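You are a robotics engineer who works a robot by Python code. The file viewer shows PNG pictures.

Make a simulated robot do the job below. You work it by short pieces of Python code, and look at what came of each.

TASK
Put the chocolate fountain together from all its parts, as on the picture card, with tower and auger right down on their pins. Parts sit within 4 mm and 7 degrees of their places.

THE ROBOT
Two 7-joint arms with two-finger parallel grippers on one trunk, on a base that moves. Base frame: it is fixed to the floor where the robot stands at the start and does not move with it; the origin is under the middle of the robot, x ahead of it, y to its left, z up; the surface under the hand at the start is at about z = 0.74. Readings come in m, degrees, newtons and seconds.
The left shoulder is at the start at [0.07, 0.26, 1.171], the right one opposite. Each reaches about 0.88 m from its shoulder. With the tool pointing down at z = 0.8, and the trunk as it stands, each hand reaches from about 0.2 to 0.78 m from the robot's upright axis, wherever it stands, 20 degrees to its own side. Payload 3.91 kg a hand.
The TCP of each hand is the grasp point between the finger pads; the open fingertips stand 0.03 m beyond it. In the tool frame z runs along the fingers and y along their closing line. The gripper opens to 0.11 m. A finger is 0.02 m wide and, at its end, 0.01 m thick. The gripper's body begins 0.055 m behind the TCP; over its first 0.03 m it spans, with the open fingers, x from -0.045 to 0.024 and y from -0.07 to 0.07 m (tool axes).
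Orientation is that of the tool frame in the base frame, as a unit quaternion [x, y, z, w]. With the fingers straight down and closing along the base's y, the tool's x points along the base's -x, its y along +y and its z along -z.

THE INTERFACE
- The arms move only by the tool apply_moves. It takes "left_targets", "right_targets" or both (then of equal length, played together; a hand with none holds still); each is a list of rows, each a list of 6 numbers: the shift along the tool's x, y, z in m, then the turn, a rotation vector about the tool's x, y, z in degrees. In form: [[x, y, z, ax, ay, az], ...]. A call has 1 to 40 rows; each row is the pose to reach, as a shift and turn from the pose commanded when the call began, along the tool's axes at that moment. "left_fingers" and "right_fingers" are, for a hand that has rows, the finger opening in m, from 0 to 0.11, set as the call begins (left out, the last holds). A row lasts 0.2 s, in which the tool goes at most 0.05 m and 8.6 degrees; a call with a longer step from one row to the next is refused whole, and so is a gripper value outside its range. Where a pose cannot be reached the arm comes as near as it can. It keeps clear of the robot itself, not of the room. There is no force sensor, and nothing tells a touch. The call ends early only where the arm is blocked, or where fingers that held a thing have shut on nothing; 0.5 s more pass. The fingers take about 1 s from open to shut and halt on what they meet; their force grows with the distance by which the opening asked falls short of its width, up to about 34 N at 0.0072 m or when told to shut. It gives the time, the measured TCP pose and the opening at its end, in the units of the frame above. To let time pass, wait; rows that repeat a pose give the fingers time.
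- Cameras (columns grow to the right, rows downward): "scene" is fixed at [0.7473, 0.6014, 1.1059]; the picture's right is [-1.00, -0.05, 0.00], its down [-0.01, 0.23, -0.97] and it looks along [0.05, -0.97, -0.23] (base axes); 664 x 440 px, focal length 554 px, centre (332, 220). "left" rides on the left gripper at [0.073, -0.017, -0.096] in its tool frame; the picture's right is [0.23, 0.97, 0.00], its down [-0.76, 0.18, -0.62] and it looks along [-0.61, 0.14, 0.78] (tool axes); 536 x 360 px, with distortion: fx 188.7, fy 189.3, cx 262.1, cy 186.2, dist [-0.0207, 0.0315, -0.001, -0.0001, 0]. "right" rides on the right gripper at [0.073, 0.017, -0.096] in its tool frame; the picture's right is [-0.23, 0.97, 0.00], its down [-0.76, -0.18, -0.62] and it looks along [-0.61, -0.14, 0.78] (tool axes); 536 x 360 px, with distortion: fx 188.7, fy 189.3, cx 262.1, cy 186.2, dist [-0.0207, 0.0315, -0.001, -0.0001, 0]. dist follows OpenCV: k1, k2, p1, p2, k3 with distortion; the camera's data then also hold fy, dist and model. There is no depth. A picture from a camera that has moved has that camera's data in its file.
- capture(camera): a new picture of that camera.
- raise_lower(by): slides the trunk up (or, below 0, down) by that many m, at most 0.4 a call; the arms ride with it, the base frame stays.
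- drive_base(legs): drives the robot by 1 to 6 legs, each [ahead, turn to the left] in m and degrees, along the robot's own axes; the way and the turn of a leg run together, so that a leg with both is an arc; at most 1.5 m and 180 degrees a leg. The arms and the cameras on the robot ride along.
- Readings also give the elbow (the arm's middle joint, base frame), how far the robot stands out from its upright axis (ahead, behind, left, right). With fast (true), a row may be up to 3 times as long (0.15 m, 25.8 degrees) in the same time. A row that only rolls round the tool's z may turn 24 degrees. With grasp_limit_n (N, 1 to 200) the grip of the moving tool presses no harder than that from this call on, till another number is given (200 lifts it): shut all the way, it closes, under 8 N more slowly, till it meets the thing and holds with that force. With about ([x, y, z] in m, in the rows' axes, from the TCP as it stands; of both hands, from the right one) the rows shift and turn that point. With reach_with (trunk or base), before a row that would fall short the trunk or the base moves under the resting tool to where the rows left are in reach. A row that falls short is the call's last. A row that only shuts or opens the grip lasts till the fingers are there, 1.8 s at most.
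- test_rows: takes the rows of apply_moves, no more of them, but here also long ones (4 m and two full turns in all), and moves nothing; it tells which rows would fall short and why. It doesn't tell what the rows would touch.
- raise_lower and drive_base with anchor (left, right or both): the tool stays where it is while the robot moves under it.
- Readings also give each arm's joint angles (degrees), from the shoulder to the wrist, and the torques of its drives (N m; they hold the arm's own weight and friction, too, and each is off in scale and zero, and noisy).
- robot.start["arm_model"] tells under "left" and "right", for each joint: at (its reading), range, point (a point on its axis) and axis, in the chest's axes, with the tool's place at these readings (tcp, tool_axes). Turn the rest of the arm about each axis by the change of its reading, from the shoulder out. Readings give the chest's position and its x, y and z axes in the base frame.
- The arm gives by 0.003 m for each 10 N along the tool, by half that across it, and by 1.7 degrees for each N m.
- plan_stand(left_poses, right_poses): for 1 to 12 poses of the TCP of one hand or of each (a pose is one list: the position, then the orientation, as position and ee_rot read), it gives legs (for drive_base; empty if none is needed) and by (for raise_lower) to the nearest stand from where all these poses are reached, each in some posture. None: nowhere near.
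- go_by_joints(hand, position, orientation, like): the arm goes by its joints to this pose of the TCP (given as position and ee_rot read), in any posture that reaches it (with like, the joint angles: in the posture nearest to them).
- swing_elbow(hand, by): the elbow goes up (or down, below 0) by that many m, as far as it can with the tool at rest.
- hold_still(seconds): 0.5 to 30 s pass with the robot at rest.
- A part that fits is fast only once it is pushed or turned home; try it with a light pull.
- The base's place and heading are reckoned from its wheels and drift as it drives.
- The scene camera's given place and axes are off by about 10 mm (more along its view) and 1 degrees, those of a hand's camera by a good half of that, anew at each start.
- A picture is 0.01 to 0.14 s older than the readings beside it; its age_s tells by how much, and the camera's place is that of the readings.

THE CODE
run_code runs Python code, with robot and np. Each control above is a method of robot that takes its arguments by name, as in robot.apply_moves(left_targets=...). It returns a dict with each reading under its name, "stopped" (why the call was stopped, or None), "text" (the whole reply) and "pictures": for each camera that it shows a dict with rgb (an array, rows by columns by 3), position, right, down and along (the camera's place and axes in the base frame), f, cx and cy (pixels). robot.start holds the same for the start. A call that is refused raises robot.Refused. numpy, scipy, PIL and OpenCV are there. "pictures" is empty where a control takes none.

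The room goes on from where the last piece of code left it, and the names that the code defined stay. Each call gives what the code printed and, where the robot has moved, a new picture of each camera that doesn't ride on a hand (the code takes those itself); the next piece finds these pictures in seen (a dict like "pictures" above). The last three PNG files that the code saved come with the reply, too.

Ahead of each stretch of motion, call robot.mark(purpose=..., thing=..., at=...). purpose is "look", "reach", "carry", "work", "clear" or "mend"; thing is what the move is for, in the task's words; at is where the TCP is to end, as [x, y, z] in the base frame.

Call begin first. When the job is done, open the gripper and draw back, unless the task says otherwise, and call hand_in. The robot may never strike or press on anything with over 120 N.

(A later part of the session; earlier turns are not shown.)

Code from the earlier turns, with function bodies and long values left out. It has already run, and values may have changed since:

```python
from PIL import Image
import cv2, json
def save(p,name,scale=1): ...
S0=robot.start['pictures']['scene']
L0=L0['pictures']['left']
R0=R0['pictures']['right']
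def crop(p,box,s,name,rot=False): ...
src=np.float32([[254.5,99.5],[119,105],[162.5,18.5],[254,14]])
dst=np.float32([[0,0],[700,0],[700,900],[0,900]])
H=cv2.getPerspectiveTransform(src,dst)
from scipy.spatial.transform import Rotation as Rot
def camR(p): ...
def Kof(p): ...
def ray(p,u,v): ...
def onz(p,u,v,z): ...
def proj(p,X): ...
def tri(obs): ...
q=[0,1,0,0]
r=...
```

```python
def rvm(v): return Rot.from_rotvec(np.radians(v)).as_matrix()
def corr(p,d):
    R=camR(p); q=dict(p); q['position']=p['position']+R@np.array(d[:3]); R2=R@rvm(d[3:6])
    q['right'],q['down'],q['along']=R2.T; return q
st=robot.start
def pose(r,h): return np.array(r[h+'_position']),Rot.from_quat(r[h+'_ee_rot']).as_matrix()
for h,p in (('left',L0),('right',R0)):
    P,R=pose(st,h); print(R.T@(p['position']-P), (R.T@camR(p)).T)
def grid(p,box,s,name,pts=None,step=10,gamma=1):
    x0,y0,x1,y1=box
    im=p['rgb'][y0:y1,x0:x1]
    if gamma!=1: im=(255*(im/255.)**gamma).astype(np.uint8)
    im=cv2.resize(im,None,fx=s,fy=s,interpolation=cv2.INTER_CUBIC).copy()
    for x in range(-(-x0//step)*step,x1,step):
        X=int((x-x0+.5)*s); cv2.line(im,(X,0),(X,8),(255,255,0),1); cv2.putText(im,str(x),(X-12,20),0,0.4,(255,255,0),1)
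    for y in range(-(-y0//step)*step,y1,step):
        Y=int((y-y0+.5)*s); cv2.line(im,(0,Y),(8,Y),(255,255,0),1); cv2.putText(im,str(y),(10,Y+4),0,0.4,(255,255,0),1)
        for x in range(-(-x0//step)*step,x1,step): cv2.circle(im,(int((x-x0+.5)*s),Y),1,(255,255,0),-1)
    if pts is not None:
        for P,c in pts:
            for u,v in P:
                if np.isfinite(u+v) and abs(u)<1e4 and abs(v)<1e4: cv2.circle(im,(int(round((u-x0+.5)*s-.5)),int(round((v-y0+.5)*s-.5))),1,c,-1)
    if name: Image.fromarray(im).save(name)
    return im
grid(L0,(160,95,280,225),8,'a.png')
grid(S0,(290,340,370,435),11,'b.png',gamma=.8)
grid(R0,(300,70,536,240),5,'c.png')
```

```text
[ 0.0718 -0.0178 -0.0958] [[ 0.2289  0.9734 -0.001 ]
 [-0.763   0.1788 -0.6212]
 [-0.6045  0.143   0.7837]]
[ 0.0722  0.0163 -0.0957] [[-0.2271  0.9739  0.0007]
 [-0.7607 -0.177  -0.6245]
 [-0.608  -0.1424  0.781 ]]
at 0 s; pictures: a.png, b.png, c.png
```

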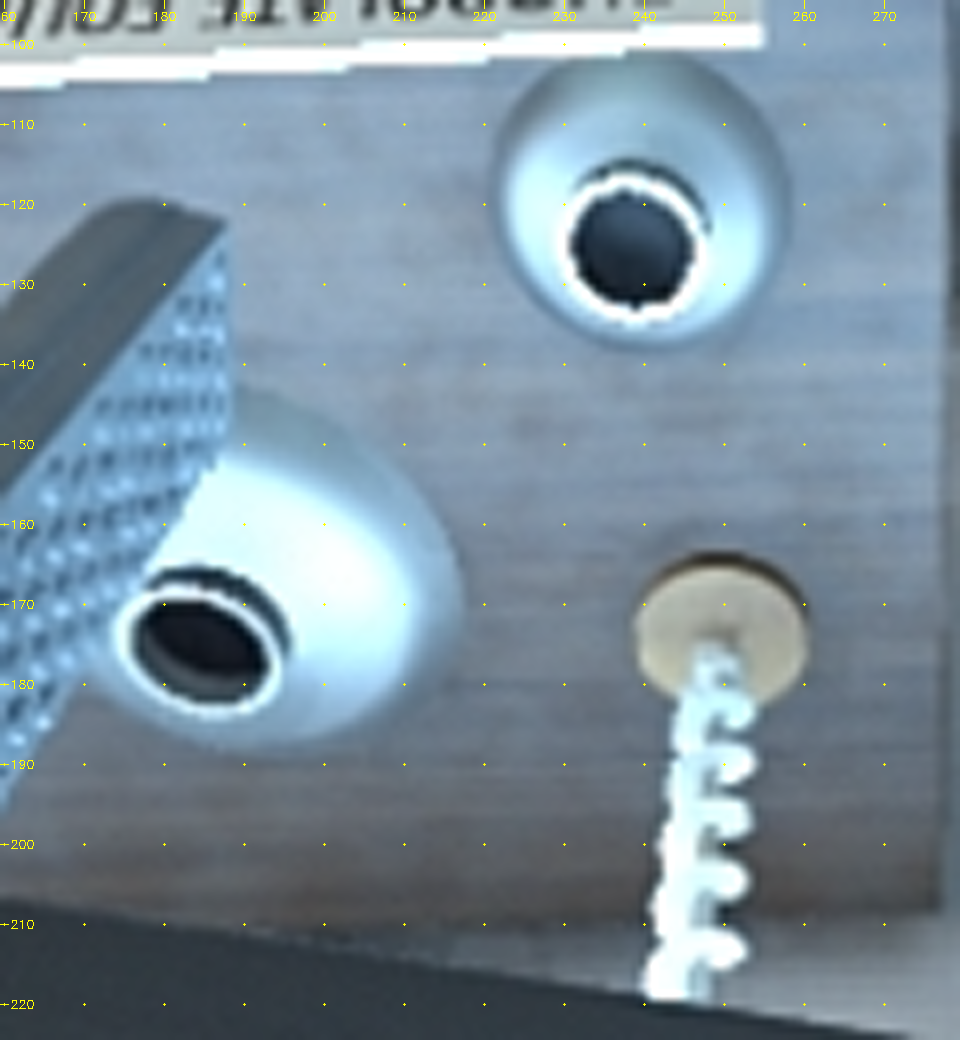

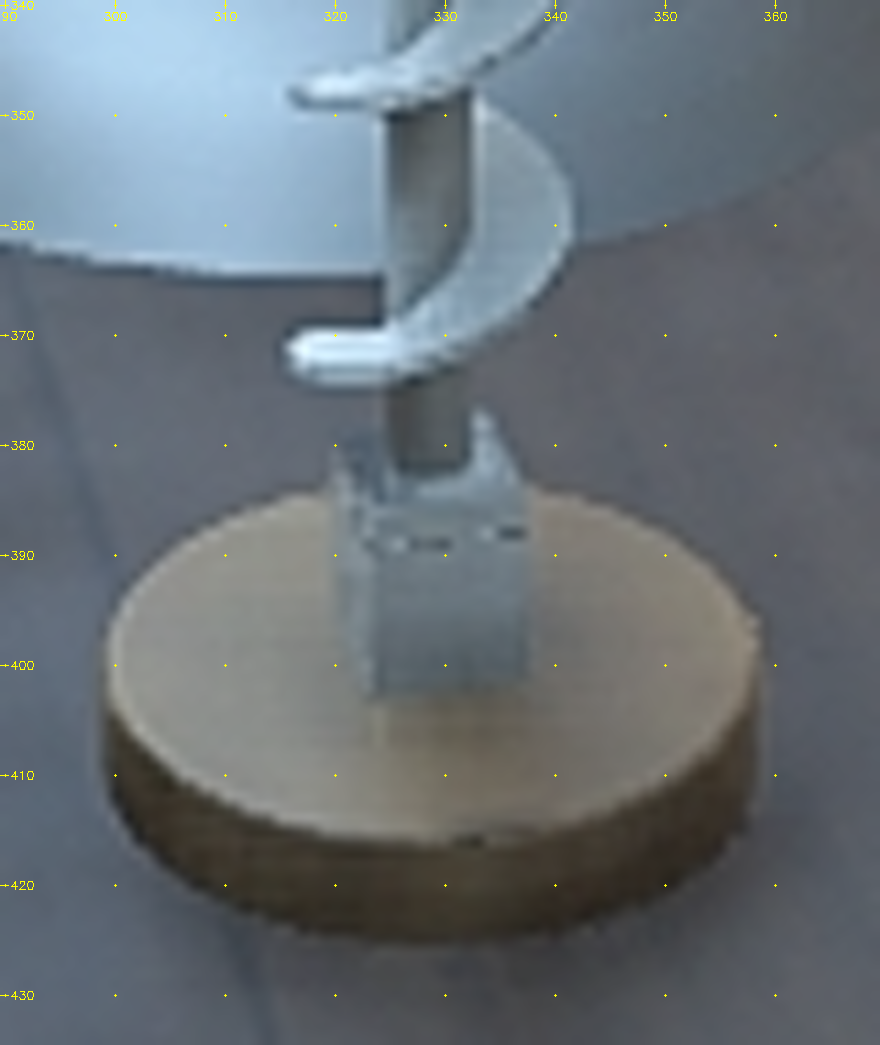

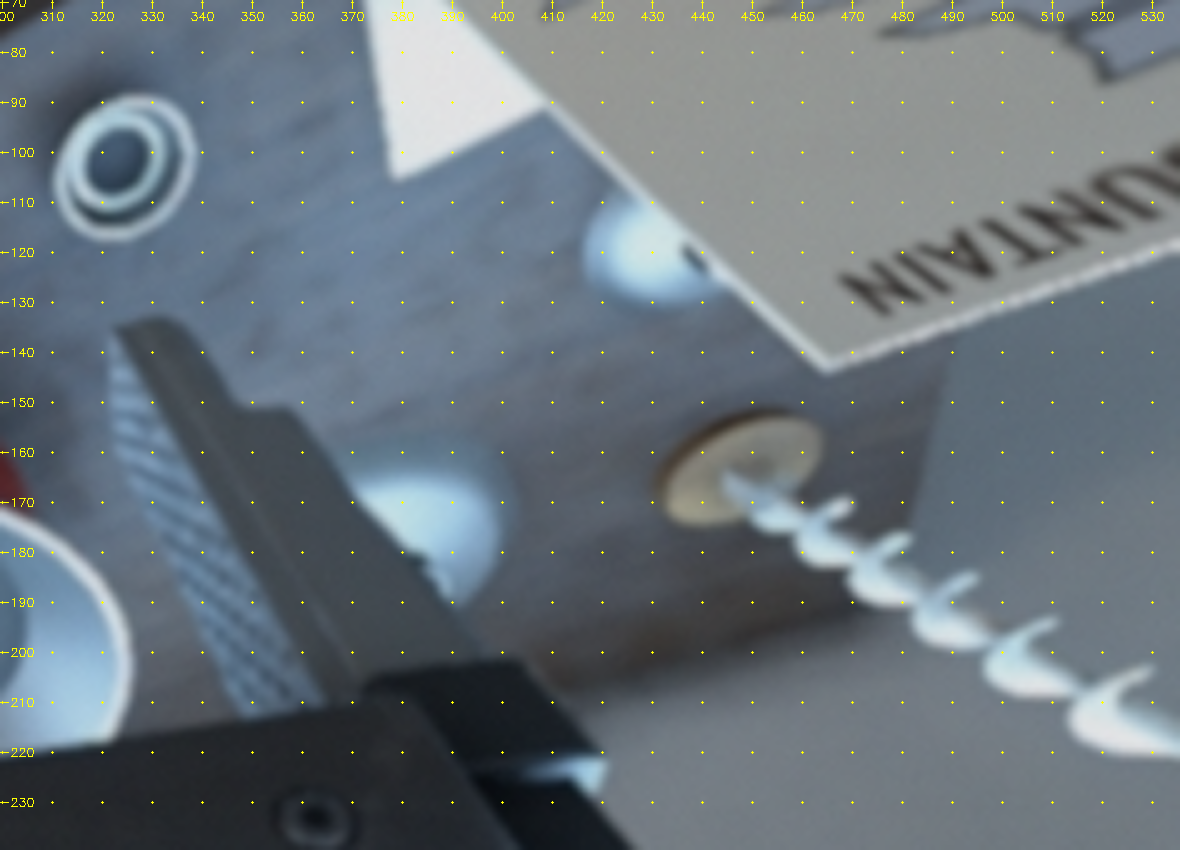

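```python
PV={};PR={}   # values, priors(mean,sigma)
def par(n,v,s):
    v=np.atleast_1d(np.array(v,float)); PV[n]=v.copy(); PR[n]=(v.copy(),np.ones_like(v)*s)
par('scene',np.zeros(6),np.array([.01,.01,.02,1,1,1]))
par('left',np.zeros(6),np.array([.005,.005,.009,.6,.6,.6]))
par('right',np.zeros(6),np.array([.005,.005,.009,.6,.6,.6]))
IM={}
def addim(n,p,kind,stand=None,rd=None):
    IM[n]=dict(p=p,kind=kind,stand=stand,rd=rd)
def Rz(a): return rvm([0,0,a])
def standT(s,P):
    if s is None or s not in P: return np.eye(3),np.zeros(3)
    d=P[s]; R=Rz(d[2]); c=np.array([.7,-.3,0]); return R,c-R@c+[d[0],d[1],0]
def cam(n,P=None):
    P=PV if P is None else P
    I=IM[n]; q=corr(I['p'],P[I['kind']])
    if 'n_'+n in P: q=corr(q,P['n_'+n])
    R,t=standT(I['stand'],P)
    q['position']=R@q['position']+t
    for k in('right','down','along'): q[k]=R@q[k]
    return q
addim('S0',S0,'scene');addim('L0',L0,'left','st0',st);addim('R0',R0,'right','st0',st)
OBS={}
def circ(c,r,a,R=None):
    a=np.radians(a); X=np.stack([r*np.cos(a),r*np.sin(a),0*a],1)
    if R is not None: X=X@R.T
    return np.array(c)+X
def resid(o,P,C):
    q=C[o['im']]
    if o['t']=='pt': return ((proj(q,o['f'](P))-o['uv'])/o['s']).ravel()
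    if o['t']=='edge':
        return np.sum((proj(q,o['f'](P,q))[o['idx']]-o['uv'])*o['n'],1)/o['s']
class Track(dict):
    def __init__(s,d): super().__init__(d); s.used=set()
    def __getitem__(s,k): s.used.add(k); return super().__getitem__(k)
class CC(dict):
    def __init__(s,P): s.P=P
    def __missing__(s,k): s[k]=cam(k,s.P); return s[k]
def res1(o,P,C): return np.atleast_1d(o['f'](P)) if o['t']=='fn' else resid(o,P,C)
SD={}
def solve(free=None,keys=None,it=8,show=True):
    ob=[OBS[k] for k in (keys or OBS)]
    deps=[]
    for o in ob:
        T=Track(PV); res1(o,T,CC(T)); deps.append(T.used)
    used=set().union(*deps)
    names=[n for n in PV if n in used and (free is None or n in free)]
    off={};N=0
    for n in names: off[n]=N;N+=len(PV[n])
    for _ in range(it):
        C=CC(PV); r0=[res1(o,PV,C) for o in ob]; ix=np.cumsum([0]+[len(r) for r in r0])
        J=np.zeros((ix[-1],N))
        for n in names:
            for j in range(len(PV[n])):
                h=PR[n][1][j]*1e-3; P=dict(PV); P[n]=PV[n].copy(); P[n][j]+=h; C2=CC(P)
                for i,o in enumerate(ob):
                    if n in deps[i]: J[ix[i]:ix[i+1],off[n]+j]=(res1(o,P,C2)-r0[i])/1e-3
        r=np.concatenate(r0); w=1/np.sqrt(1+(r/2)**2)
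        pr=np.concatenate([(PV[n]-PR[n][0])/PR[n][1] for n in names])
        A=J.T@(J*w[:,None])+np.eye(N); dx=-np.linalg.solve(A,J.T@(w*r)+pr)
        for n in names: PV[n]=PV[n]+dx[off[n]:off[n]+len(PV[n])]*PR[n][1]
        if np.abs(dx).max()<1e-3: break
    cov=np.sqrt(np.diag(np.linalg.inv(A)))
    for n in names:
        SD[n]=cov[off[n]:off[n]+len(PV[n])]*PR[n][1]
        if show is True or (show and n in show): print(n,PV[n],'+-',SD[n])
def rep(keys=None):
    C=CC(PV)
    for k in (keys or OBS):
        o=OBS[k]; r=res1(o,PV,C)*o.get('s',1)
        print(k, np.round(r,2) if len(r)<7 else 'n=%d mean %.2f rms %.2f'%(len(r),r.mean(),np.sqrt((r**2).mean())))
def pt(k,im,f,uv,s=.5): OBS[im+':'+k]=dict(t='pt',im=im,f=f,uv=np.array(uv,float),s=s)
par('zt',.74,.01)
par('small',[.617,-.031],.05);par('large',[.8,-.162],.05);par('mid',[.93,-.39],.05);par('crown',[.527,-.313],.05);par('stand',[.777,.0235],.05);par('bowl',[.71,-.468],.05);par('tower',[.98,-.6],.05)
for n,v in dict(small_h=.038,large_h=.046,mid_h=.042,crown_h=.028,stand_h=.012,bowl_h=.135).items(): par(n,v,.01)
def top(n): return lambda P: np.r_[P[n],P['zt'][0]+P[n+'_h'][0]]
pt('small','S0',top('small'),(457.7,358.3));pt('small','L0',top('small'),(238.7,125.4))
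pt('large','S0',top('large'),(318,307));pt('large','L0',top('large'),(184.8,175.6))
pt('crown','S0',top('crown'),(483.2,286.8));pt('crown','L0',top('crown'),(107.7,46),1);pt('crown','R0',top('crown'),(324.6,103.2))
pt('stand','S0',top('stand'),(329,398.8));pt('stand','L0',top('stand'),(249.7,174));pt('stand','R0',top('stand'),(448,163.8))
pt('bowl','S0',top('bowl'),(373,203.2),1)
par('cardA',[.55,-.19,.975],.05);par('cardB',[.5,-.01],.05);par('cardC',[.568,-.195,.003],np.array([.05,.05,.001]))
pt('cA','S0',lambda P:P['cardA'],(496.5,179),1);pt('cA','L0',lambda P:P['cardA'],(118.5,106.5),1);pt('cA','R0',lambda P:P['cardA'],(465,143.5),1)
fB=lambda P:np.r_[P['cardB'],P['cardA'][2]]
pt('cB','S0',fB,(581.5,204),1);pt('cB','L0',fB,(254.7,99.5),1)
fC=lambda P:P['cardC']+[0,0,P['zt'][0]]
pt('cC','S0',fC,(472.7,332.5),.7);pt('cC','R0',fC,(378,106.3),.7)
par('pin0',[.71,-.468,.845],.05)
pt('pin','L0',lambda P:P['pin0'],(21,132.5),1.5);pt('pin','R0',lambda P:P['pin0'],(272.7,199.5),1)
OBS['pinc']=dict(t='fn',f=lambda P:(P['pin0'][:2]-P['bowl'])/.001)
# finger tips as the scene camera sees them
def toolpt(rd,h,x,stand=None):
    p,R=pose(rd,h); X=p+np.array(x)@R.T
    def f(P):
        Rs,t=standT(stand,P); return X@Rs.T+t
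    return f
pt('rf1','S0',toolpt(st,'right',[0,-.055,.03],'st0'),(480+214/7-.5,707/7-.5),1)
pt('rf2','S0',toolpt(st,'right',[0,.06,.03],'st0'),(480+343/7-.5,718/7-.5),1)
pt('lf1','S0',toolpt(st,'left',[0,-.055,.03],'st0'),(480+714/7-.5,523/7-.5),1.5)
pt('lf2','S0',toolpt(st,'left',[0,.06,.03],'st0'),(480+1066/7-.5,509/7-.5),1.5)
solve();rep()
q=cam('S0')
print('tower',onz(q,253,250,PV['zt'][0]),'mid',onz(q,254.5,281.5,PV['zt'][0]))
```

```text
scene [-0.003   0.0015  0.0043 -0.3591  0.3667 -0.13  ] +- [0.0059 0.0039 0.0077 0.183  0.2307 0.41  ]
left [-0.0043  0.0023  0.0043 -0.3099 -0.0329  0.0258] +- [0.0037 0.0032 0.003  0.3948 0.4027 0.3207]
right [ 0.0017  0.     -0.0097 -0.1626 -0.0303 -0.2475] +- [0.0045 0.0028 0.0038 0.4096 0.414  0.3244]
zt [0.7379] +- [0.0042]
small [ 0.6208 -0.0328] +- [0.0033 0.0042]
large [ 0.8028 -0.1649] +- [0.0042 0.0046]
crown [ 0.5278 -0.311 ] +- [0.0028 0.0045]
stand [0.7772 0.0247] +- [0.0045 0.0047]
bowl [ 0.715  -0.4681] +- [0.0033 0.006 ]
small_h [0.0372] +- [0.0019]
large_h [0.0461] +- [0.0024]
crown_h [0.0281] +- [0.0018]
stand_h [0.0121] +- [0.0023]
bowl_h [0.1391] +- [0.0031]
cardA [ 0.5518 -0.1853  0.9756] +- [0.0022 0.0037 0.002 ]
cardB [ 0.5012 -0.0103] +- [0.0022 0.0039]
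cardC [ 0.5707 -0.1821  0.0029] +- [0.0032 0.0043 0.001 ]
pin0 [ 0.715  -0.4681  0.8463] +- [0.0034 0.0059 0.0051]
S0:small [0.08 0.04]
L0:small [-0.11  0.16]
S0:large [-0.03 -0.03]
L0:large [ 0.04 -0.09]
S0:crown [0.15 0.09]
L0:crown [-0.3   0.28]
R0:crown [0.01 0.12]
S0:stand [ 0.03 -0.02]
L0:stand [0.16 0.03]
R0:stand [-0.09  0.06]
S0:bowl [-0.03  0.08]
S0:cA [-0.35 -0.89]
L0:cA [-0.01 -0.07]
R0:cA [ 0.14 -0.2 ]
S0:cB [0.04 0.7 ]
L0:cB [-0.19  0.02]
S0:cC [-0.24 -0.12]
R0:cC [ 0.06 -0.38]
L0:pin [ 0.24 -0.95]
R0:pin [0.01 0.5 ]
pinc [0.01 0.01]
S0:rf1 [ 0.14 -0.06]
S0:rf2 [-0.07  0.28]
S0:lf1 [ 0.07 -0.23]
S0:lf2 [-0.38 -0.26]
tower [ 0.9797 -0.5975  0.7379] mid [ 0.9395 -0.3928  0.7379]
at 0 s; pictures: none, as the robot has not moved
```

```python
from scipy.ndimage import map_coordinates, gaussian_filter1d
def edge(k,im,f,mode='g',w=2.0,s=.5,mask=None,minc=4,sm=.4):
    q=cam(im); U=proj(q,f(PV,q)); T=np.gradient(U,axis=0); T/=np.linalg.norm(T,axis=1)[:,None]+1e-12
    Nn=np.stack([T[:,1],-T[:,0]],1); img=IM[im]['p']['rgb'].astype(float); Hh,Ww=img.shape[:2]
    t=np.arange(-w-2,w+2.01,.1); idx=[];uv=[]
    if 'spl' not in IM[im]:
        from scipy.ndimage import spline_filter
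        IM[im]['spl']=[spline_filter(img[:,:,c],3) for c in range(3)]
    for i,(u,n) in enumerate(zip(U,Nn)):
        if not(3<u[0]<Ww-4 and 3<u[1]<Hh-4): continue
        if mask and not mask(*u): continue
        pr=0
        for o in(-.7,0,.7):
            X=u+o*T[i]+t[:,None]*n
            pr=pr+np.stack([map_coordinates(IM[im]['spl'][c],[X[:,1],X[:,0]],order=3,prefilter=False,mode='nearest') for c in range(3)],1)/3
        if mode in'rv':
            sc=-gaussian_filter1d(pr.mean(1),max(sm,.8)*10,order=2,mode='nearest')*100*(1 if mode=='r' else -1)
        else:
            g=gaussian_filter1d(pr,sm*10,axis=0,order=1,mode='nearest')*10
            sc=np.linalg.norm(g,axis=1)/1.73 if mode=='g' else g.mean(1)*(1 if mode=='+' else -1)
        m=np.where(np.abs(t)<=w)[0]; j=m[np.argmax(sc[m])]
        if j in(m[0],m[-1]) or sc[j]<minc: continue
        idx.append(i);uv.append(u+t[j]*n)
    key=im+':'+k
    if len(idx)<2: OBS.pop(key,None); print('no edge',key); return
    OBS[key]=dict(t='edge',im=im,f=f,idx=np.array(idx),uv=np.array(uv),n=Nn[idx],s=s*max(1,np.sqrt(len(idx)/12)),args=(k,im,f,mode,w,s,mask,minc,sm))
def reedge(keys=None,w=None):
    for k in list(keys or OBS):
        o=OBS.get(k)
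        if o and o['t']=='edge':
            a=list(o['args']); 
            if w: a[4]=w
            edge(*a)
def show(im,box,s,name,extra=[],gamma=.8,obs=True,step=20):
    q=cam(im); pts=[]
    if obs:
      for o in OBS.values():
        if o.get('im')!=im: continue
        if o['t']=='edge': pts+=[(proj(q,o['f'](PV,q)),(255,0,0)),(o['uv'],(0,255,0))]
        if o['t']=='pt': pts+=[(proj(q,o['f'](PV)),(255,0,0)),(np.atleast_2d(o['uv']),(0,255,0))]
    pts+=[(proj(q,X),(255,0,255)) for X in extra]
    return grid(IM[im]['p'],box,s,name,pts,step,gamma)
def ring(n,r,z,a0=0,a1=360,N=60):
    # angles from the direction toward the camera
    def f(P,q):
        c=np.r_[P[n],P['zt'][0]+z(P)]; d=q['position']-c; a=np.degrees(np.arctan2(d[1],d[0]))
        return circ(c,r(P),a+np.linspace(a0,a1,N))
    return f
def sil(n,r,z0,z1,side,N=10):
    def f(P,q):
        c=P[n]; d=q['position'][:2]-c; a=np.arctan2(d[1],d[0])+side*np.arccos(r(P)/np.linalg.norm(d))
        xy=c+r(P)*np.array([np.cos(a),np.sin(a)])
        return np.array([[xy[0],xy[1],P['zt'][0]+z] for z in np.linspace(z0(P),z1(P),N)])
    return f
G=lambda n,i=0,o=0:(lambda P:P[n][i]+o)
K=lambda v:(lambda P:v)
# radii: mid ring of the collar top, collar outside, skirt
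par('small_r',[.0218,.0237,.052],.005);par('mid_r',[.0255,.027,.069],.005);par('large_r',[.0285,.0305,.087],.005);par('crown_r',[.028,.030,.0237],.005)
par('stand_r',.035,.005);par('bowl_r',[.125,.085,.1],.01);par('floor_h',.095,.01)
PV['tower']=np.array([.9797,-.5975]);PV['mid']=np.array([.9395,-.3928])
pt('mid','S0',top('mid'),(254.3,260.3),1)
par('tow_r',[.019,.0225,.026,.0295],.003);par('tow_z',[.085,.13,.168,.207],.01)
solve(show=False)
q=cam('S0');ex=[]
for n in('small','mid','large'): ex+=[ring(n,G(n+'_r',0),G(n+'_h'))(PV,q),ring(n,G(n+'_r',2),K(0.001))(PV,q)]
ex+=[ring('crown',G('crown_r'),G('crown_h'))(PV,q),ring('crown',G('crown_r',2),K(0))(PV,q),ring('stand',G('stand_r'),G('stand_h'))(PV,q),ring('bowl',G('bowl_r'),G('bowl_h'))(PV,q),ring('bowl',G('bowl_r',1),G('floor_h'))(PV,q)]
ex+=[ring('tower',G('tow_r',3-i),G('tow_z',i),N=30)(PV,q) for i in range(4)]
show('S0',(200,150,520,440),4,'a.png',ex);show('L0',(0,0,300,280),4,'b.png',ex);show('R0',(200,70,500,250),4,'c.png',ex)
```

```text
at 0 s; pictures: a.png, b.png, c.png
```

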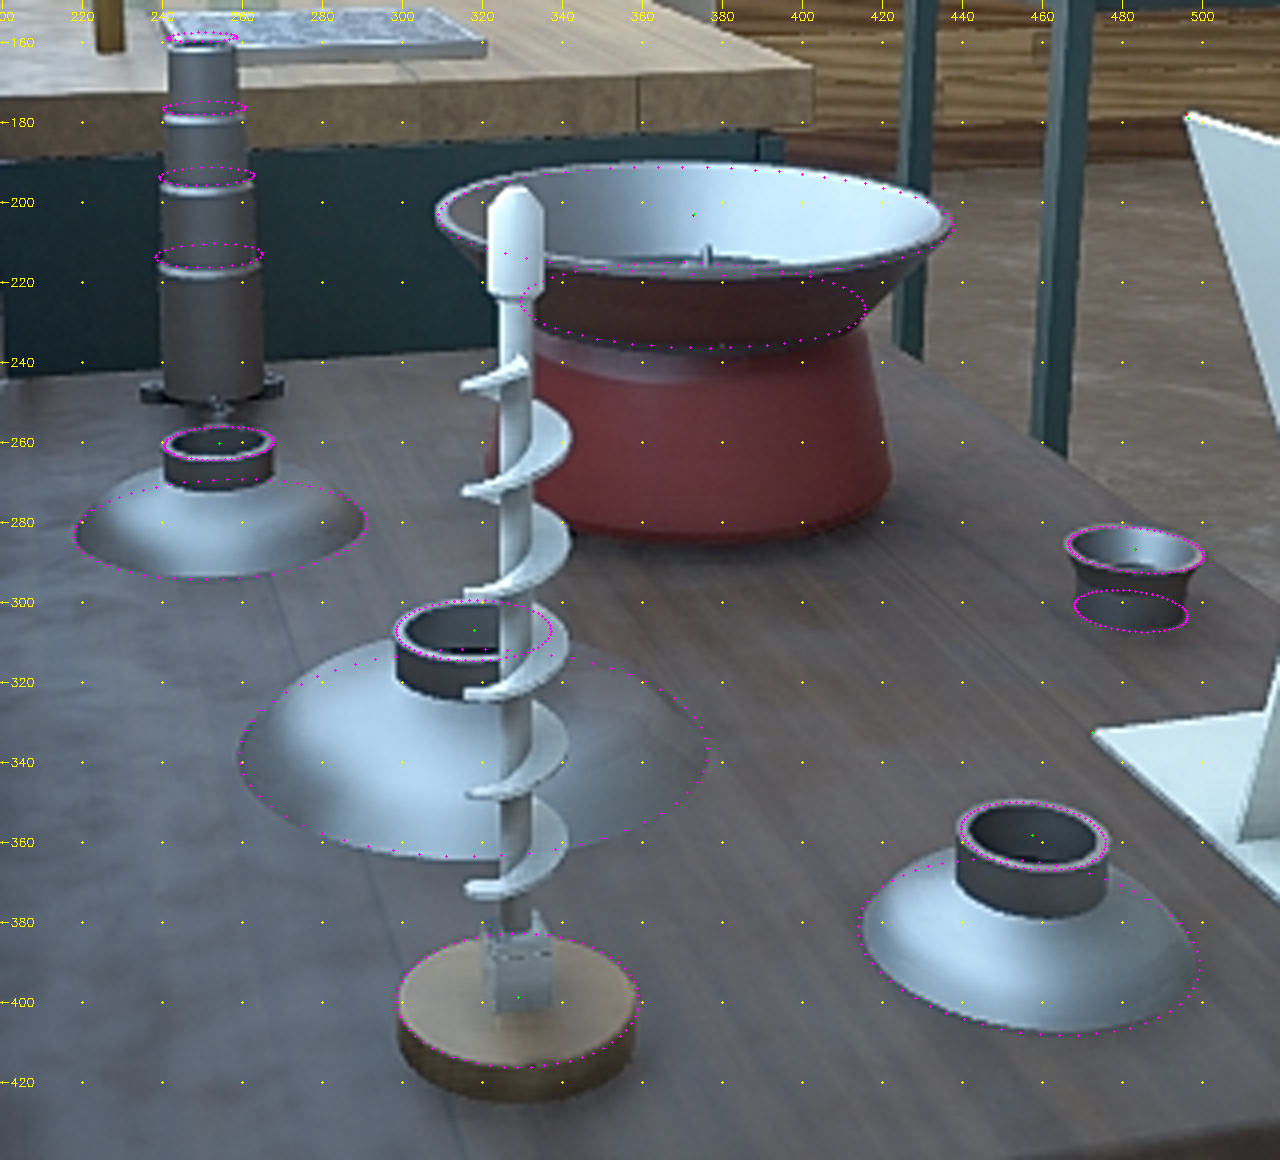

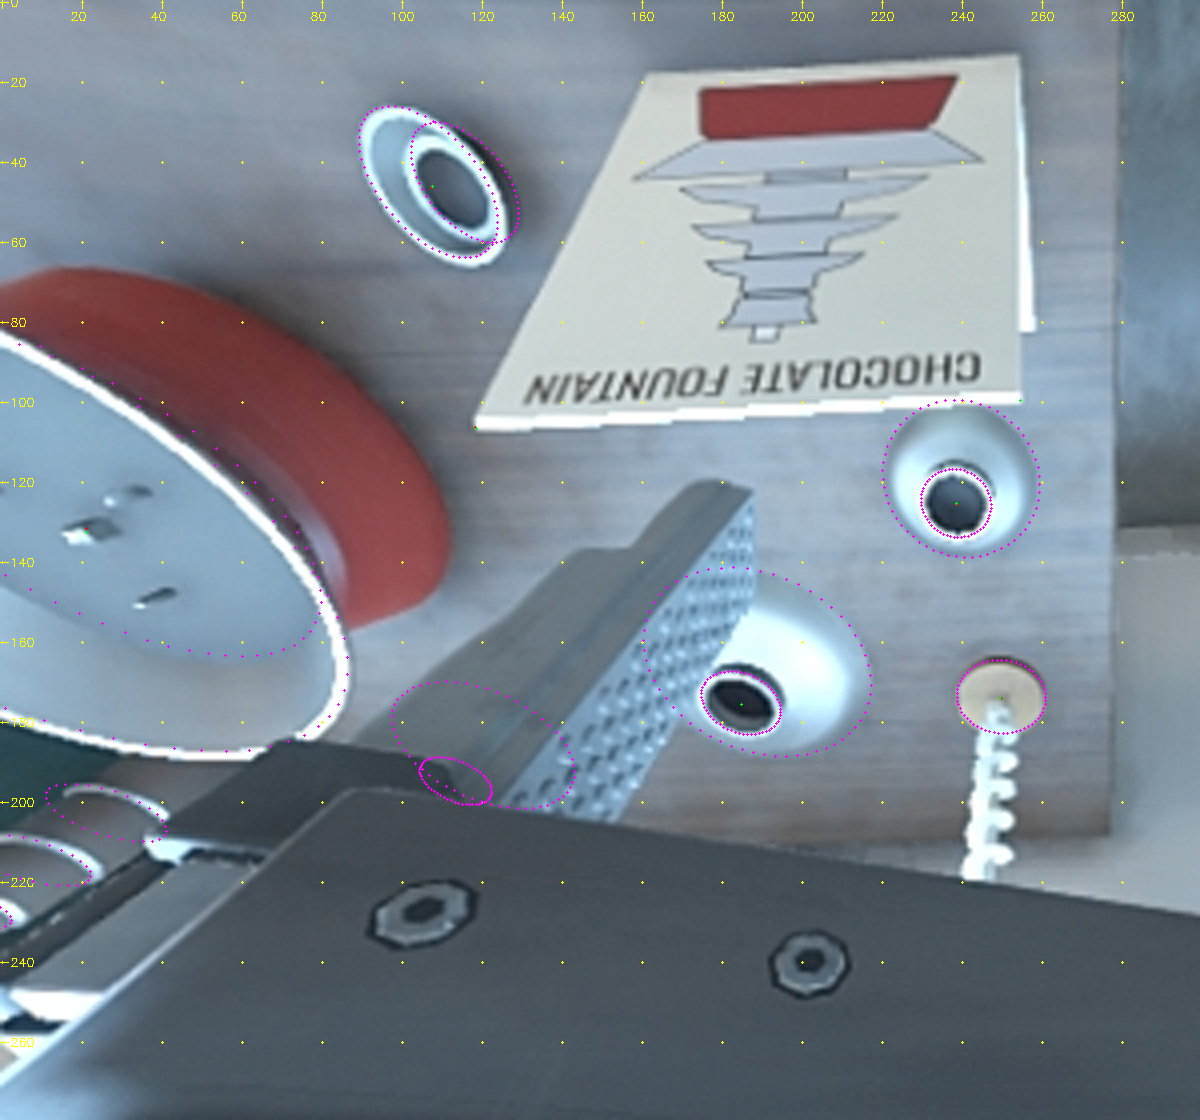

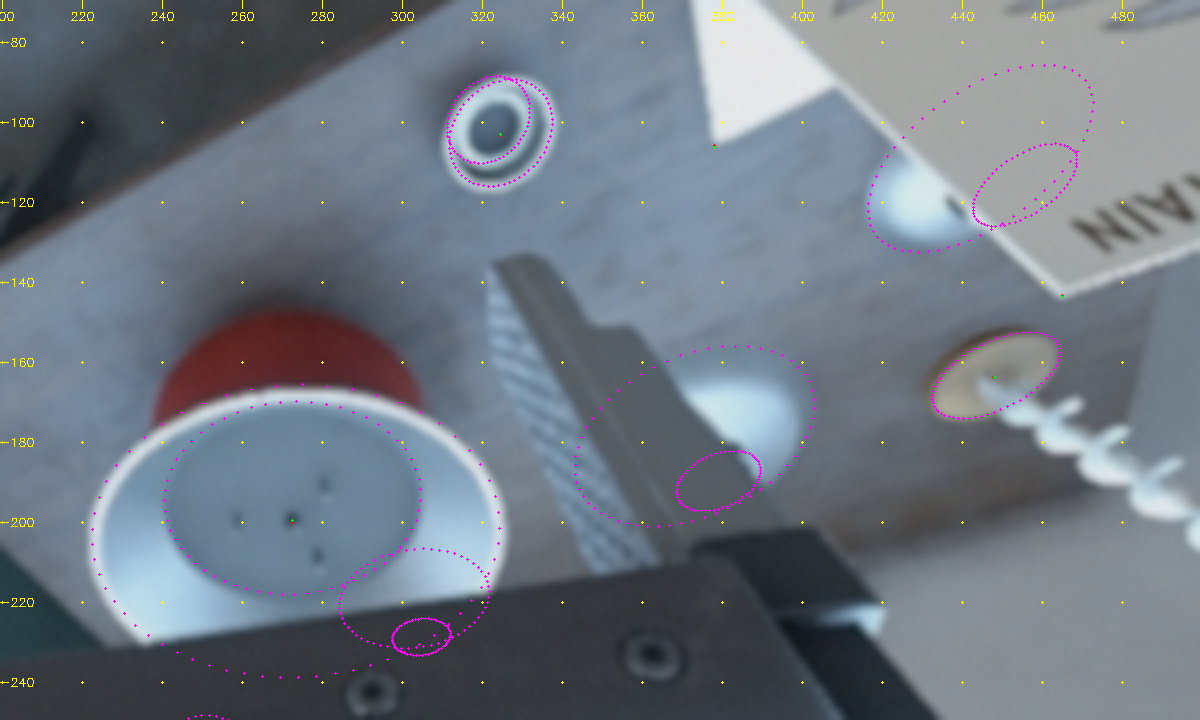

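```python
PV['tow_z']=np.array([.081,.125,.163,.202])
noaug=lambda u,v: not(314<u<344)
for n in('small','mid','large'):
    edge(n+'top','S0',ring(n,G(n+'_r',0),G(n+'_h')),'r',1.5,mask=noaug)
    edge(n+'sk','S0',ring(n,G(n+'_r',2),K(0.0),-85,85),'g',2,mask=noaug,minc=2)
    for sd in(1,-1): edge(n+'c%d'%sd,'S0',sil(n,G(n+'_r',1),G(n+'_h',0,-.016),G(n+'_h',0,-.004),sd),'g',1.5,mask=noaug)
edge('crowntop','S0',ring('crown',G('crown_r'),G('crown_h'),-110,110),'r',1.5)
edge('crownbot','S0',ring('crown',G('crown_r',2),K(0),-85,85),'g',1.5,minc=2)
for sd in(1,-1): edge('crownc%d'%sd,'S0',sil('crown',G('crown_r',2),K(.002),K(.013),sd),'g',1.5,minc=2)
edge('standtop','S0',ring('stand',G('stand_r'),G('stand_h'),-150,150),'g',1.5)
edge('rim','S0',ring('bowl',G('bowl_r'),G('bowl_h'),-110,110,100),'r',1.5,mask=lambda u,v:not(319<u<338) and (u<425 or v>207))
edge('rim','L0',ring('bowl',G('bowl_r'),G('bowl_h'),N=120),'r',2,mask=lambda u,v:not(u>62 and v>182),sm=1.2)
edge('rim','R0',ring('bowl',G('bowl_r'),G('bowl_h'),N=120),'r',2,mask=lambda u,v:v<229-(u-220)*.135,sm=1.2)
edge('floor','L0',ring('bowl',G('bowl_r',1),G('floor_h'),100,260),'g',2,minc=1)
edge('floor','R0',ring('bowl',G('bowl_r',1),G('floor_h'),45,315),'g',2,minc=2,sm=.8)
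for im in('L0','R0'):
    edge('crowntop',im,ring('crown',G('crown_r'),G('crown_h'),40,320),'r',1.5)
    edge('standtop',im,ring('stand',G('stand_r'),G('stand_h'),-125,125),'g',1.2)
for n in('small','large'):
    edge(n+'top','L0',ring(n,G(n+'_r',0),G(n+'_h')),'r',1.2)
edge('smallsk','L0',ring('small',G('small_r',2),K(0)),'g',1.5,mask=lambda u,v:v>104 and v<128,minc=2,s=1)
for i in range(4):
    z0=K(.025) if i==0 else G('tow_z',i-1,.008)
    for sd in(1,-1): edge('tow%d%d'%(i,sd),'S0',sil('tower',G('tow_r',3-i),z0,G('tow_z',i,-.008),sd),'g',1.5,minc=2)
    rr=(lambda P,i=i:P['tow_r'][3-i]-.0015)
    edge('towr%d'%i,'S0',ring('tower',rr,G('tow_z',i),-70,70,20),'r',2)
    if i<2: edge('towr%d'%i,'L0',ring('tower',rr,G('tow_z',i),-60,60,20),'r',2.5)
for k in list(OBS):
    if OBS[k]['t']=='pt' and k.split(':')[1] in('small','large','mid','crown','stand','bowl'): del OBS[k]
solve(show=False);reedge();solve();rep()
show('S0',(200,150,520,440),4,'a.png');grid(S0,(228,232,280,268),22,'b.png',gamma=.55);grid(S0,(310,190,350,255),16,'c.png',gamma=1)
```

```text
no edge S0:largec1
scene [-0.0072 -0.0002 -0.002  -0.5897  0.4721 -0.0887] +- [0.0049 0.0021 0.0063 0.1029 0.1917 0.0942]
left [-0.0083  0.0001  0.0057 -0.3316  0.3884  0.0636] +- [0.0031 0.0023 0.002  0.179  0.2103 0.1702]
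right [ 0.0038 -0.0007 -0.0063  0.1201 -0.1652  0.1059] +- [0.0042 0.002  0.0018 0.2262 0.2079 0.1828]
zt [0.7351] +- [0.0033]
small [ 0.6217 -0.0337] +- [0.0021 0.0033]
large [ 0.8058 -0.1655] +- [0.0032 0.0034]
mid [ 0.9431 -0.3975] +- [0.0039 0.005 ]
crown [ 0.5292 -0.3092] +- [0.0015 0.0037]
stand [0.7808 0.0248] +- [0.0033 0.0036]
bowl [ 0.7182 -0.4678] +- [0.0022 0.0045]
tower [ 0.981  -0.5901] +- [0.004  0.0061]
small_h [0.0367] +- [0.0005]
large_h [0.046] +- [0.0006]
mid_h [0.0411] +- [0.0007]
crown_h [0.0286] +- [0.0005]
stand_h [0.0114] +- [0.0006]
bowl_h [0.1402] +- [0.0013]
cardA [ 0.5521 -0.1862  0.9744] +- [0.0017 0.0033 0.0016]
cardB [ 0.5004 -0.0124] +- [0.0018 0.0035]
cardC [ 0.5718 -0.1804  0.003 ] +- [0.0019 0.0036 0.0008]
pin0 [ 0.7179 -0.468   0.841 ] +- [0.0024 0.0046 0.0035]
small_r [0.0212 0.0232 0.0511] +- [0.0003 0.0002 0.0006]
mid_r [0.0242 0.0259 0.0692] +- [0.0005 0.0003 0.001 ]
large_r [0.0274 0.0288 0.0889] +- [0.0004 0.0004 0.0009]
crown_r [0.0275 0.03   0.0231] +- [0.0003 0.005  0.0003]
stand_r [0.0344] +- [0.0003]
bowl_r [0.1234 0.0853 0.1   ] +- [0.0011 0.0009 0.01  ]
floor_h [0.0974] +- [0.0013]
tow_r [0.019  0.0228 0.0258 0.0286] +- [0.0003 0.0003 0.0003 0.0003]
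tow_z [0.0824 0.1277 0.1661 0.204 ] +- [0.0013 0.0015 0.0017 0.002 ]
S0:cA [-0.25 -0.95]
L0:cA [-0.19  0.46]
R0:cA [ 0.09 -0.69]
S0:cB [-0.17  0.67]
L0:cB [-0.03 -0.19]
S0:cC [-0.3  -0.11]
R0:cC [ 0.05 -0.47]
L0:pin [ 1.04 -0.23]
R0:pin [-0.02  1.12]
pinc [-0.37 -0.21]
S0:rf1 [ 0.19 -0.83]
S0:rf2 [-0.02 -0.32]
S0:lf1 [0.16 0.36]
S0:lf2 [-0.69  1.  ]
S0:smalltop n=60 mean 0.03 rms 0.20
S0:smallsk n=58 mean -0.00 rms 0.38
S0:smallc1 n=8 mean 0.06 rms 0.14
S0:smallc-1 n=10 mean 0.09 rms 0.41
S0:midtop n=60 mean 0.03 rms 0.14
S0:midsk n=60 mean -0.00 rms 0.21
S0:midc1 n=8 mean 0.02 rms 0.07
S0:midc-1 n=9 mean 0.06 rms 0.38
S0:largetop n=26 mean 0.02 rms 0.09
S0:largesk n=51 mean 0.02 rms 0.23
S0:largec-1 n=10 mean 0.05 rms 0.46
S0:crowntop n=56 mean -0.10 rms 0.28
S0:crownbot n=56 mean -0.01 rms 0.25
S0:crownc1 n=10 mean 0.07 rms 0.21
S0:crownc-1 n=10 mean 0.05 rms 0.09
S0:standtop n=60 mean 0.05 rms 0.26
S0:rim n=45 mean 0.27 rms 0.70
L0:rim n=52 mean -0.06 rms 0.21
R0:rim n=74 mean 0.04 rms 0.18
L0:floor n=27 mean -0.02 rms 0.48
R0:floor n=60 mean -0.00 rms 0.17
L0:crowntop n=60 mean 0.02 rms 0.20
L0:standtop n=60 mean -0.04 rms 0.23
R0:crowntop n=60 mean 0.04 rms 0.21
R0:standtop n=60 mean -0.02 rms 0.20
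L0:smalltop n=60 mean 0.01 rms 0.15
L0:largetop n=60 mean -0.02 rms 0.11
L0:smallsk n=18 mean -0.05 rms 0.10
S0:tow01 n=10 mean 0.03 rms 0.17
S0:tow0-1 n=10 mean 0.03 rms 0.14
S0:towr0 n=20 mean -0.00 rms 0.06
L0:towr0 n=17 mean 0.00 rms 0.05
S0:tow11 n=10 mean -0.02 rms 0.17
S0:tow1-1 n=10 mean -0.01 rms 0.18
S0:towr1 n=20 mean -0.03 rms 0.07
L0:towr1 n=18 mean 0.04 rms 0.10
S0:tow21 n=10 mean -0.05 rms 0.45
S0:tow2-1 n=10 mean -0.03 rms 0.41
S0:towr2 n=20 mean 0.00 rms 0.06
S0:tow31 n=10 mean 0.07 rms 0.11
S0:tow3-1 n=10 mean 0.11 rms 0.45
S0:towr3 n=19 mean -0.06 rms 0.55
at 0 s; pictures: a.png, b.png, c.png
```

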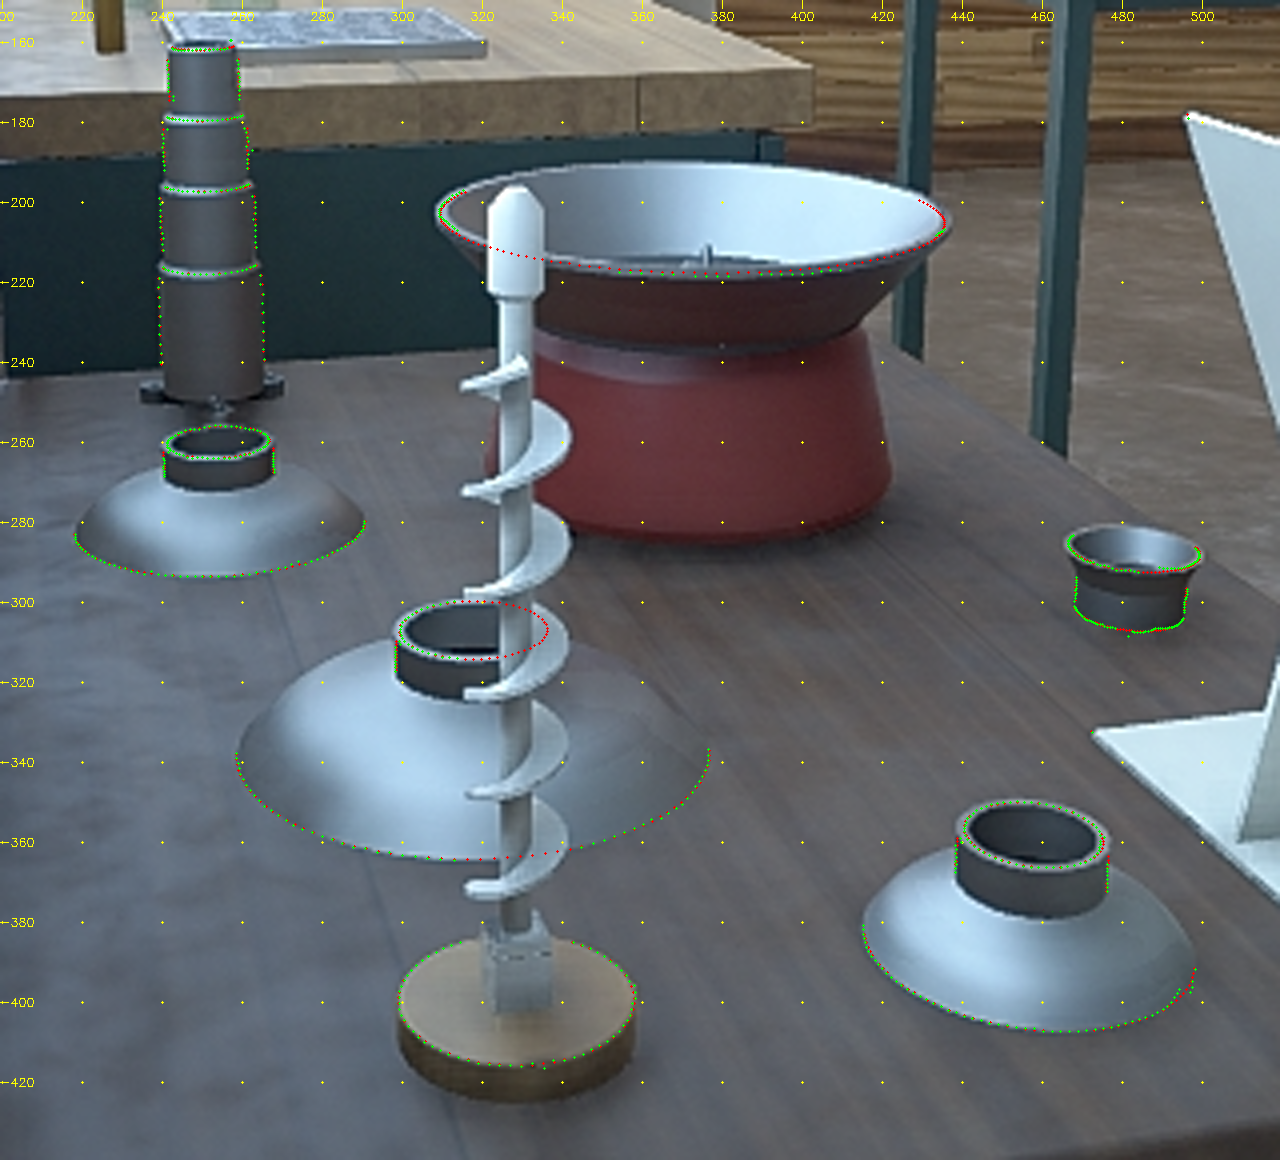

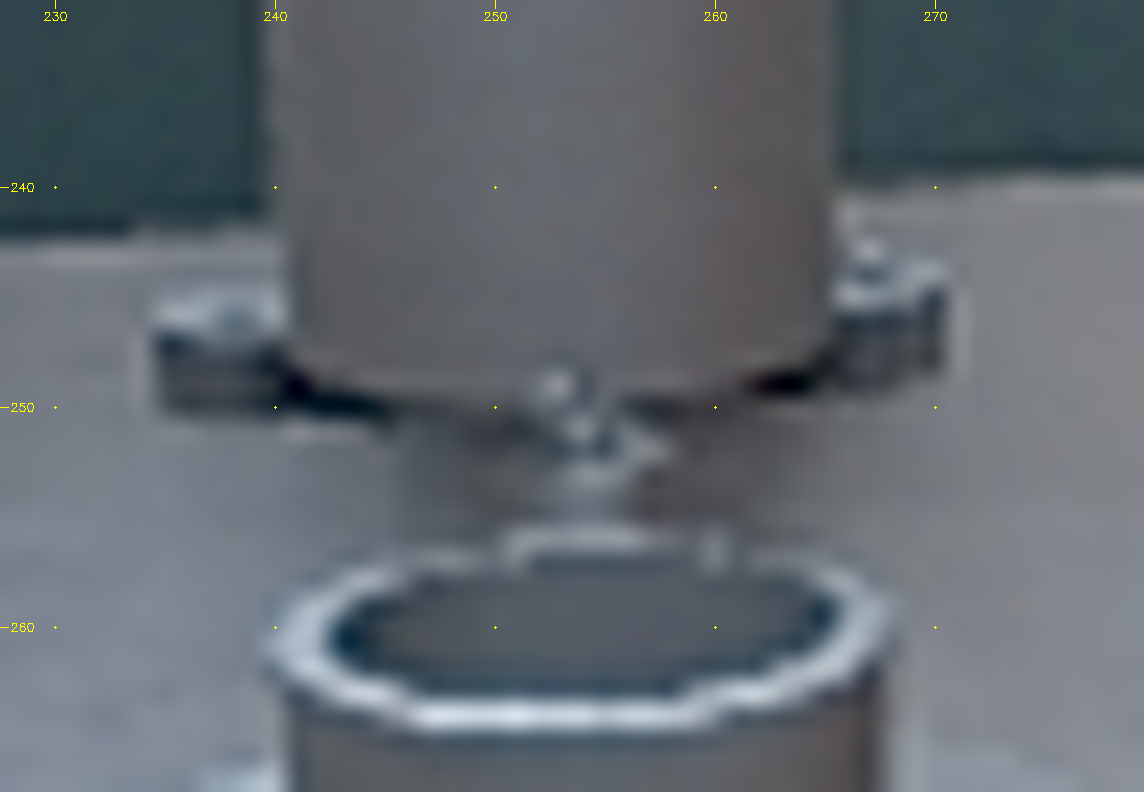

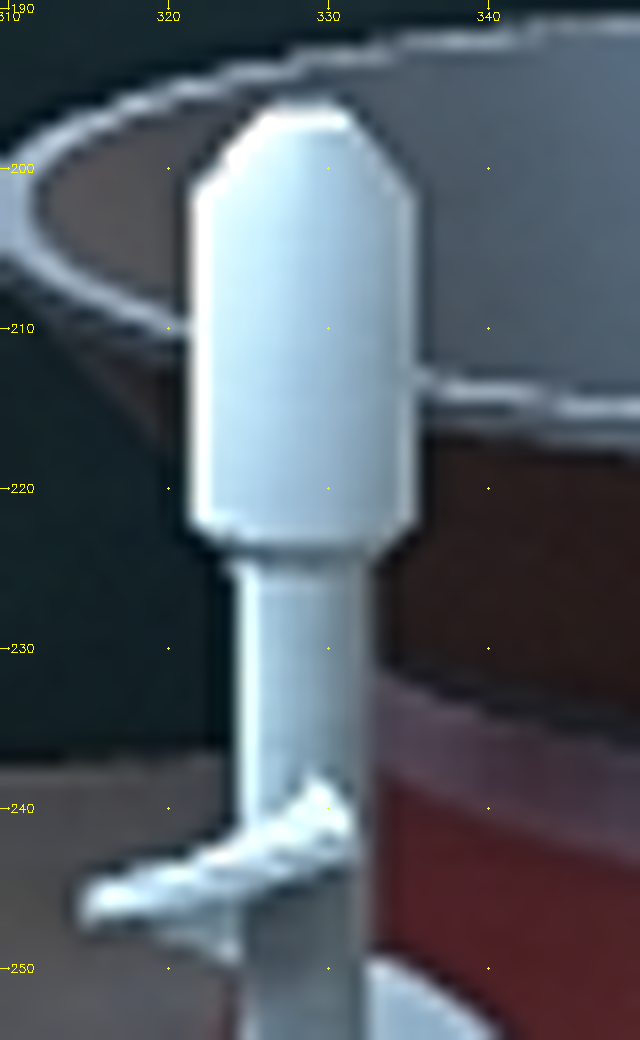

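```python
AM=st['arm_model']
def rod(a,t):
    Kx=np.array([[0,-a[2],a[1]],[a[2],0,-a[0]],[-a[1],a[0],0]]); return np.eye(3)+np.sin(t)*Kx+(1-np.cos(t))*Kx@Kx
AMn={h:{k:np.array(v,float) for k,v in AM[h].items()} for h in AM}
for h in AMn: AMn[h]['axis']/=np.linalg.norm(AMn[h]['axis'],axis=1)[:,None]
def fk(h,q):
    m=AMn[h];R=np.eye(3);t=np.zeros(3);pts=[];ax=[]
    for i in range(7):
        p=R@m['point'][i]+t;a=R@m['axis'][i];pts.append(p);ax.append(a)
        Ri=rod(a,np.radians(q[i]-m['at'][i]));R=Ri@R;t=Ri@(t-p)+p
    return R@m['tcp']+t,R@m['tool_axes'].T,np.array(pts),np.array(ax)
def ik(h,p,R,q0,it=150,null=.05):
    m=AMn[h];q=np.array(q0,float);lo,hi=m['range'].T;mid=(lo+hi)/2;hw=(hi-lo)/2
    for i in range(it):
        P,Rr,pts,ax=fk(h,q);e=np.r_[p-P,.3*Rot.from_matrix(R@Rr.T).as_rotvec()]
        J=np.vstack([np.cross(ax,P-pts).T,.3*ax.T]);Jp=J.T@np.linalg.inv(J@J.T+1e-4*np.eye(6))
        g=-((q-mid)/hw)**5*null*(i<it-15)
        dq=Jp@e+(np.eye(7)-Jp@J)@g*4; dq*=min(1,.25/(np.abs(dq).max()+1e-9))
        q=np.clip(q+np.degrees(dq),lo,hi)
    return q,np.linalg.norm(e),np.minimum(q-lo,hi-q).min()
RD=np.diag([-1.,1,-1])
def ori(az,th=0,top=False): return Rz(az)@rvm([0,-th,0])@RD@(Rz(180) if top else np.eye(3))
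qR=cam('R0');qL=cam('L0');zt=PV['zt'][0]
a=onz(qR,157,163,zt);b=onz(qR,415,2,zt);print(a,b,np.degrees(np.arctan2(*(b-a)[[1,0]]))-90)
a2=onz(qL,279.5,5,zt);b2=onz(qL,277.5,207,zt);print(np.degrees(np.arctan2(*(b2-a2)[[1,0]])))
TH=16.0
def uv(p): return (Rz(-TH)@np.r_[p[:2],0])[:2]
for n in('bowl','tower','small','mid','large','crown','stand','cardA','cardB','cardC'): print(n,uv(PV[n]))
print('edge',uv(a),uv(b),uv(a2),uv(b2),'leg',uv(onz(qR,342,22,0)))
def trial(u0,v0,up):
    ch=np.array([u0,v0,1.171+up])
    seq={'right':[('tower',.99,-16,0,0),('tower',.93,-16,0,0),('tower',1.10,-16,0,0),('bowl',1.10,20,0,0),('bowl',1.03,20,0,0),('crown',.9,20,0,0),('crown',.78,20,0,0),('bowl',1.12,20,0,0)],
     'left':[('large',1.05,60,0,0),('large',.9,-65,50,1),('large',.79,-65,50,1),('bowl',1.1,-50,50,1),('bowl',.95,-50,50,1),('mid',.785,-50,50,1),('bowl',1.1,-50,50,1),('small',1.05,-70,20,1),('small',.79,-70,20,1),('bowl',1.1,-50,20,1),('stand',.97,-50,0,1),('bowl',1.3,-50,0,1),('bowl',1.07,-50,0,1)]}
    for h in seq:
        q=AMn[h]['at'].copy()
        if h=='left': q[6]+=60
        for n,z,az,th,tp in seq[h]:
            q,e,mg=ik(h,np.r_[uv(PV[n]),z]-ch,ori(az,th,tp),q)
            pts=fk(h,q)[2]+ch
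            print(h,n,z,az,th,np.round(q),'e %.3f m %.0f'%(e,mg),'elb',np.round(pts[3],2),'wr',np.round(pts[5],2))
trial(.12,-.52,.08)
```

```text
[ 0.593  -0.7817  0.7351] [ 0.4081 -0.1478  0.7351] 16.259922199126976
15.972384129874253
bowl [ 0.5615 -0.6476]
tower [ 0.7804 -0.8376]
small [ 0.5884 -0.2038]
mid [ 0.797 -0.642]
large [ 0.729  -0.3812]
crown [ 0.4235 -0.4431]
stand [ 0.7574 -0.1913]
cardA [ 0.4794 -0.3311]
cardB [ 0.4776 -0.1498]
cardC [ 0.4999 -0.331 ]
edge [ 0.3545 -0.9149] [ 0.3515 -0.2546] [ 0.3724 -0.1007] [ 0.9165 -0.101 ] leg [ 0.4008 -0.1512]
right tower 0.99 -16 0 [-66. 147.  43.  67. -57.  30. 154.] e 0.132 m 0 elb [ 0.5  -0.97  1.36] wr [ 0.75 -0.95  1.24]
right tower 0.93 -16 0 [-66. 147.  37.  68. -46.  29. 159.] e 0.169 m 0 elb [ 0.5  -0.97  1.36] wr [ 0.75 -0.95  1.22]
right tower 1.1 -16 0 [-66. 147.  53.  60. -77.  33. 142.] e 0.122 m 0 elb [ 0.5  -0.97  1.37] wr [ 0.75 -0.95  1.28]
right bowl 1.1 20 0 [-65. 147.  79. 120. -76.  19. 170.] e 0.091 m 0 elb [ 0.49 -0.96  1.39] wr [ 0.57 -0.73  1.3 ]
right bowl 1.03 20 0 [-66. 147.  71. 122. -69.  10. 171.] e 0.110 m 0 elb [ 0.5  -0.96  1.38] wr [ 0.57 -0.73  1.25]
right crown 0.9 20 0 [-66. 147.  59. 144. -66. -23. 172.] e 0.366 m 0 elb [ 0.5  -0.96  1.37] wr [ 0.47 -0.76  1.19]
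right crown 0.78 20 0 [-66. 147.  43. 144. -67. -38. 172.] e 0.475 m 0 elb [ 0.5  -0.97  1.36] wr [ 0.46 -0.81  1.15]
right bowl 1.12 20 0 [-62. 147.  79. 120. -76.  22. 169.] e 0.090 m 0 elb [ 0.49 -0.96  1.4 ] wr [ 0.57 -0.73  1.32]
left large 1.05 60 0 [ 113.    8. -125.   77.  -64.   29. -142.] e 0.000 m 20 elb [ 0.55 -0.23  1.38] wr [ 0.73 -0.38  1.24]
left large 0.9 -65 50 [  65.   40.  -84.   89.  -33.    1. -116.] e 0.000 m 51 elb [ 0.47 -0.04  1.12] wr [ 0.67 -0.25  1.02]
left large 0.79 -65 50 [  59.   33.  -93.   74.  -19.    8. -123.] e 0.000 m 49 elb [ 0.47 -0.08  1.08] wr [ 0.67 -0.25  0.91]
left bowl 1.1 -50 50 [105.  -1. -98. 121. -58. -38. -23.] e 0.000 m 22 elb [ 0.55 -0.3   1.35] wr [ 0.47 -0.54  1.22]
left bowl 0.95 -50 50 [ 63.   5. -85. 112. -52. -59. -68.] e 0.000 m 28 elb [ 0.53 -0.25  1.08] wr [ 0.47 -0.54  1.07]
left mid 0.785 -50 50 [  59.   -9.  -94.   33.  -16.   -3. -110.] e 0.000 m 14 elb [ 0.51 -0.35  1.06] wr [ 0.7  -0.53  0.91]
left bowl 1.1 -50 50 [105.  -1. -98. 121. -58. -38. -23.] e 0.000 m 22 elb [ 0.55 -0.3   1.35] wr [ 0.47 -0.54  1.22]
left small 1.05 -70 20 [ 107.   61. -103.  120.  -68.   12.  -98.] e 0.000 m 16 elb [0.39 0.06 1.31] wr [ 0.57 -0.14  1.23]
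left small 0.79 -70 20 [  60.   55.  -90.   99.  -51.  -10. -124.] e 0.000 m 33 elb [0.4  0.03 1.13] wr [ 0.57 -0.14  0.97]
left bowl 1.1 -50 20 [ 117.   -9. -101.  101.  -60.    5.  -26.] e 0.000 m 14 elb [ 0.52 -0.35  1.41] wr [ 0.52 -0.6   1.28]
left stand 0.97 -50 0 [ 100.   27. -119.   65.  -71.   18. -101.] e 0.000 m 13 elb [ 0.54 -0.11  1.3 ] wr [ 0.76 -0.19  1.16]
left bowl 1.3 -50 0 [ 149.  -23. -121.   67.  -54.   71.  -42.] e 0.000 m 0 elb [ 0.38 -0.43  1.53] wr [ 0.56 -0.65  1.49]
left bowl 1.07 -50 0 [ 117.  -20. -109.   82.  -64.   29.  -36.] e 0.000 m 3 elb [ 0.5  -0.42  1.4 ] wr [ 0.56 -0.65  1.26]
at 0 s; pictures: none, as the robot has not moved
```

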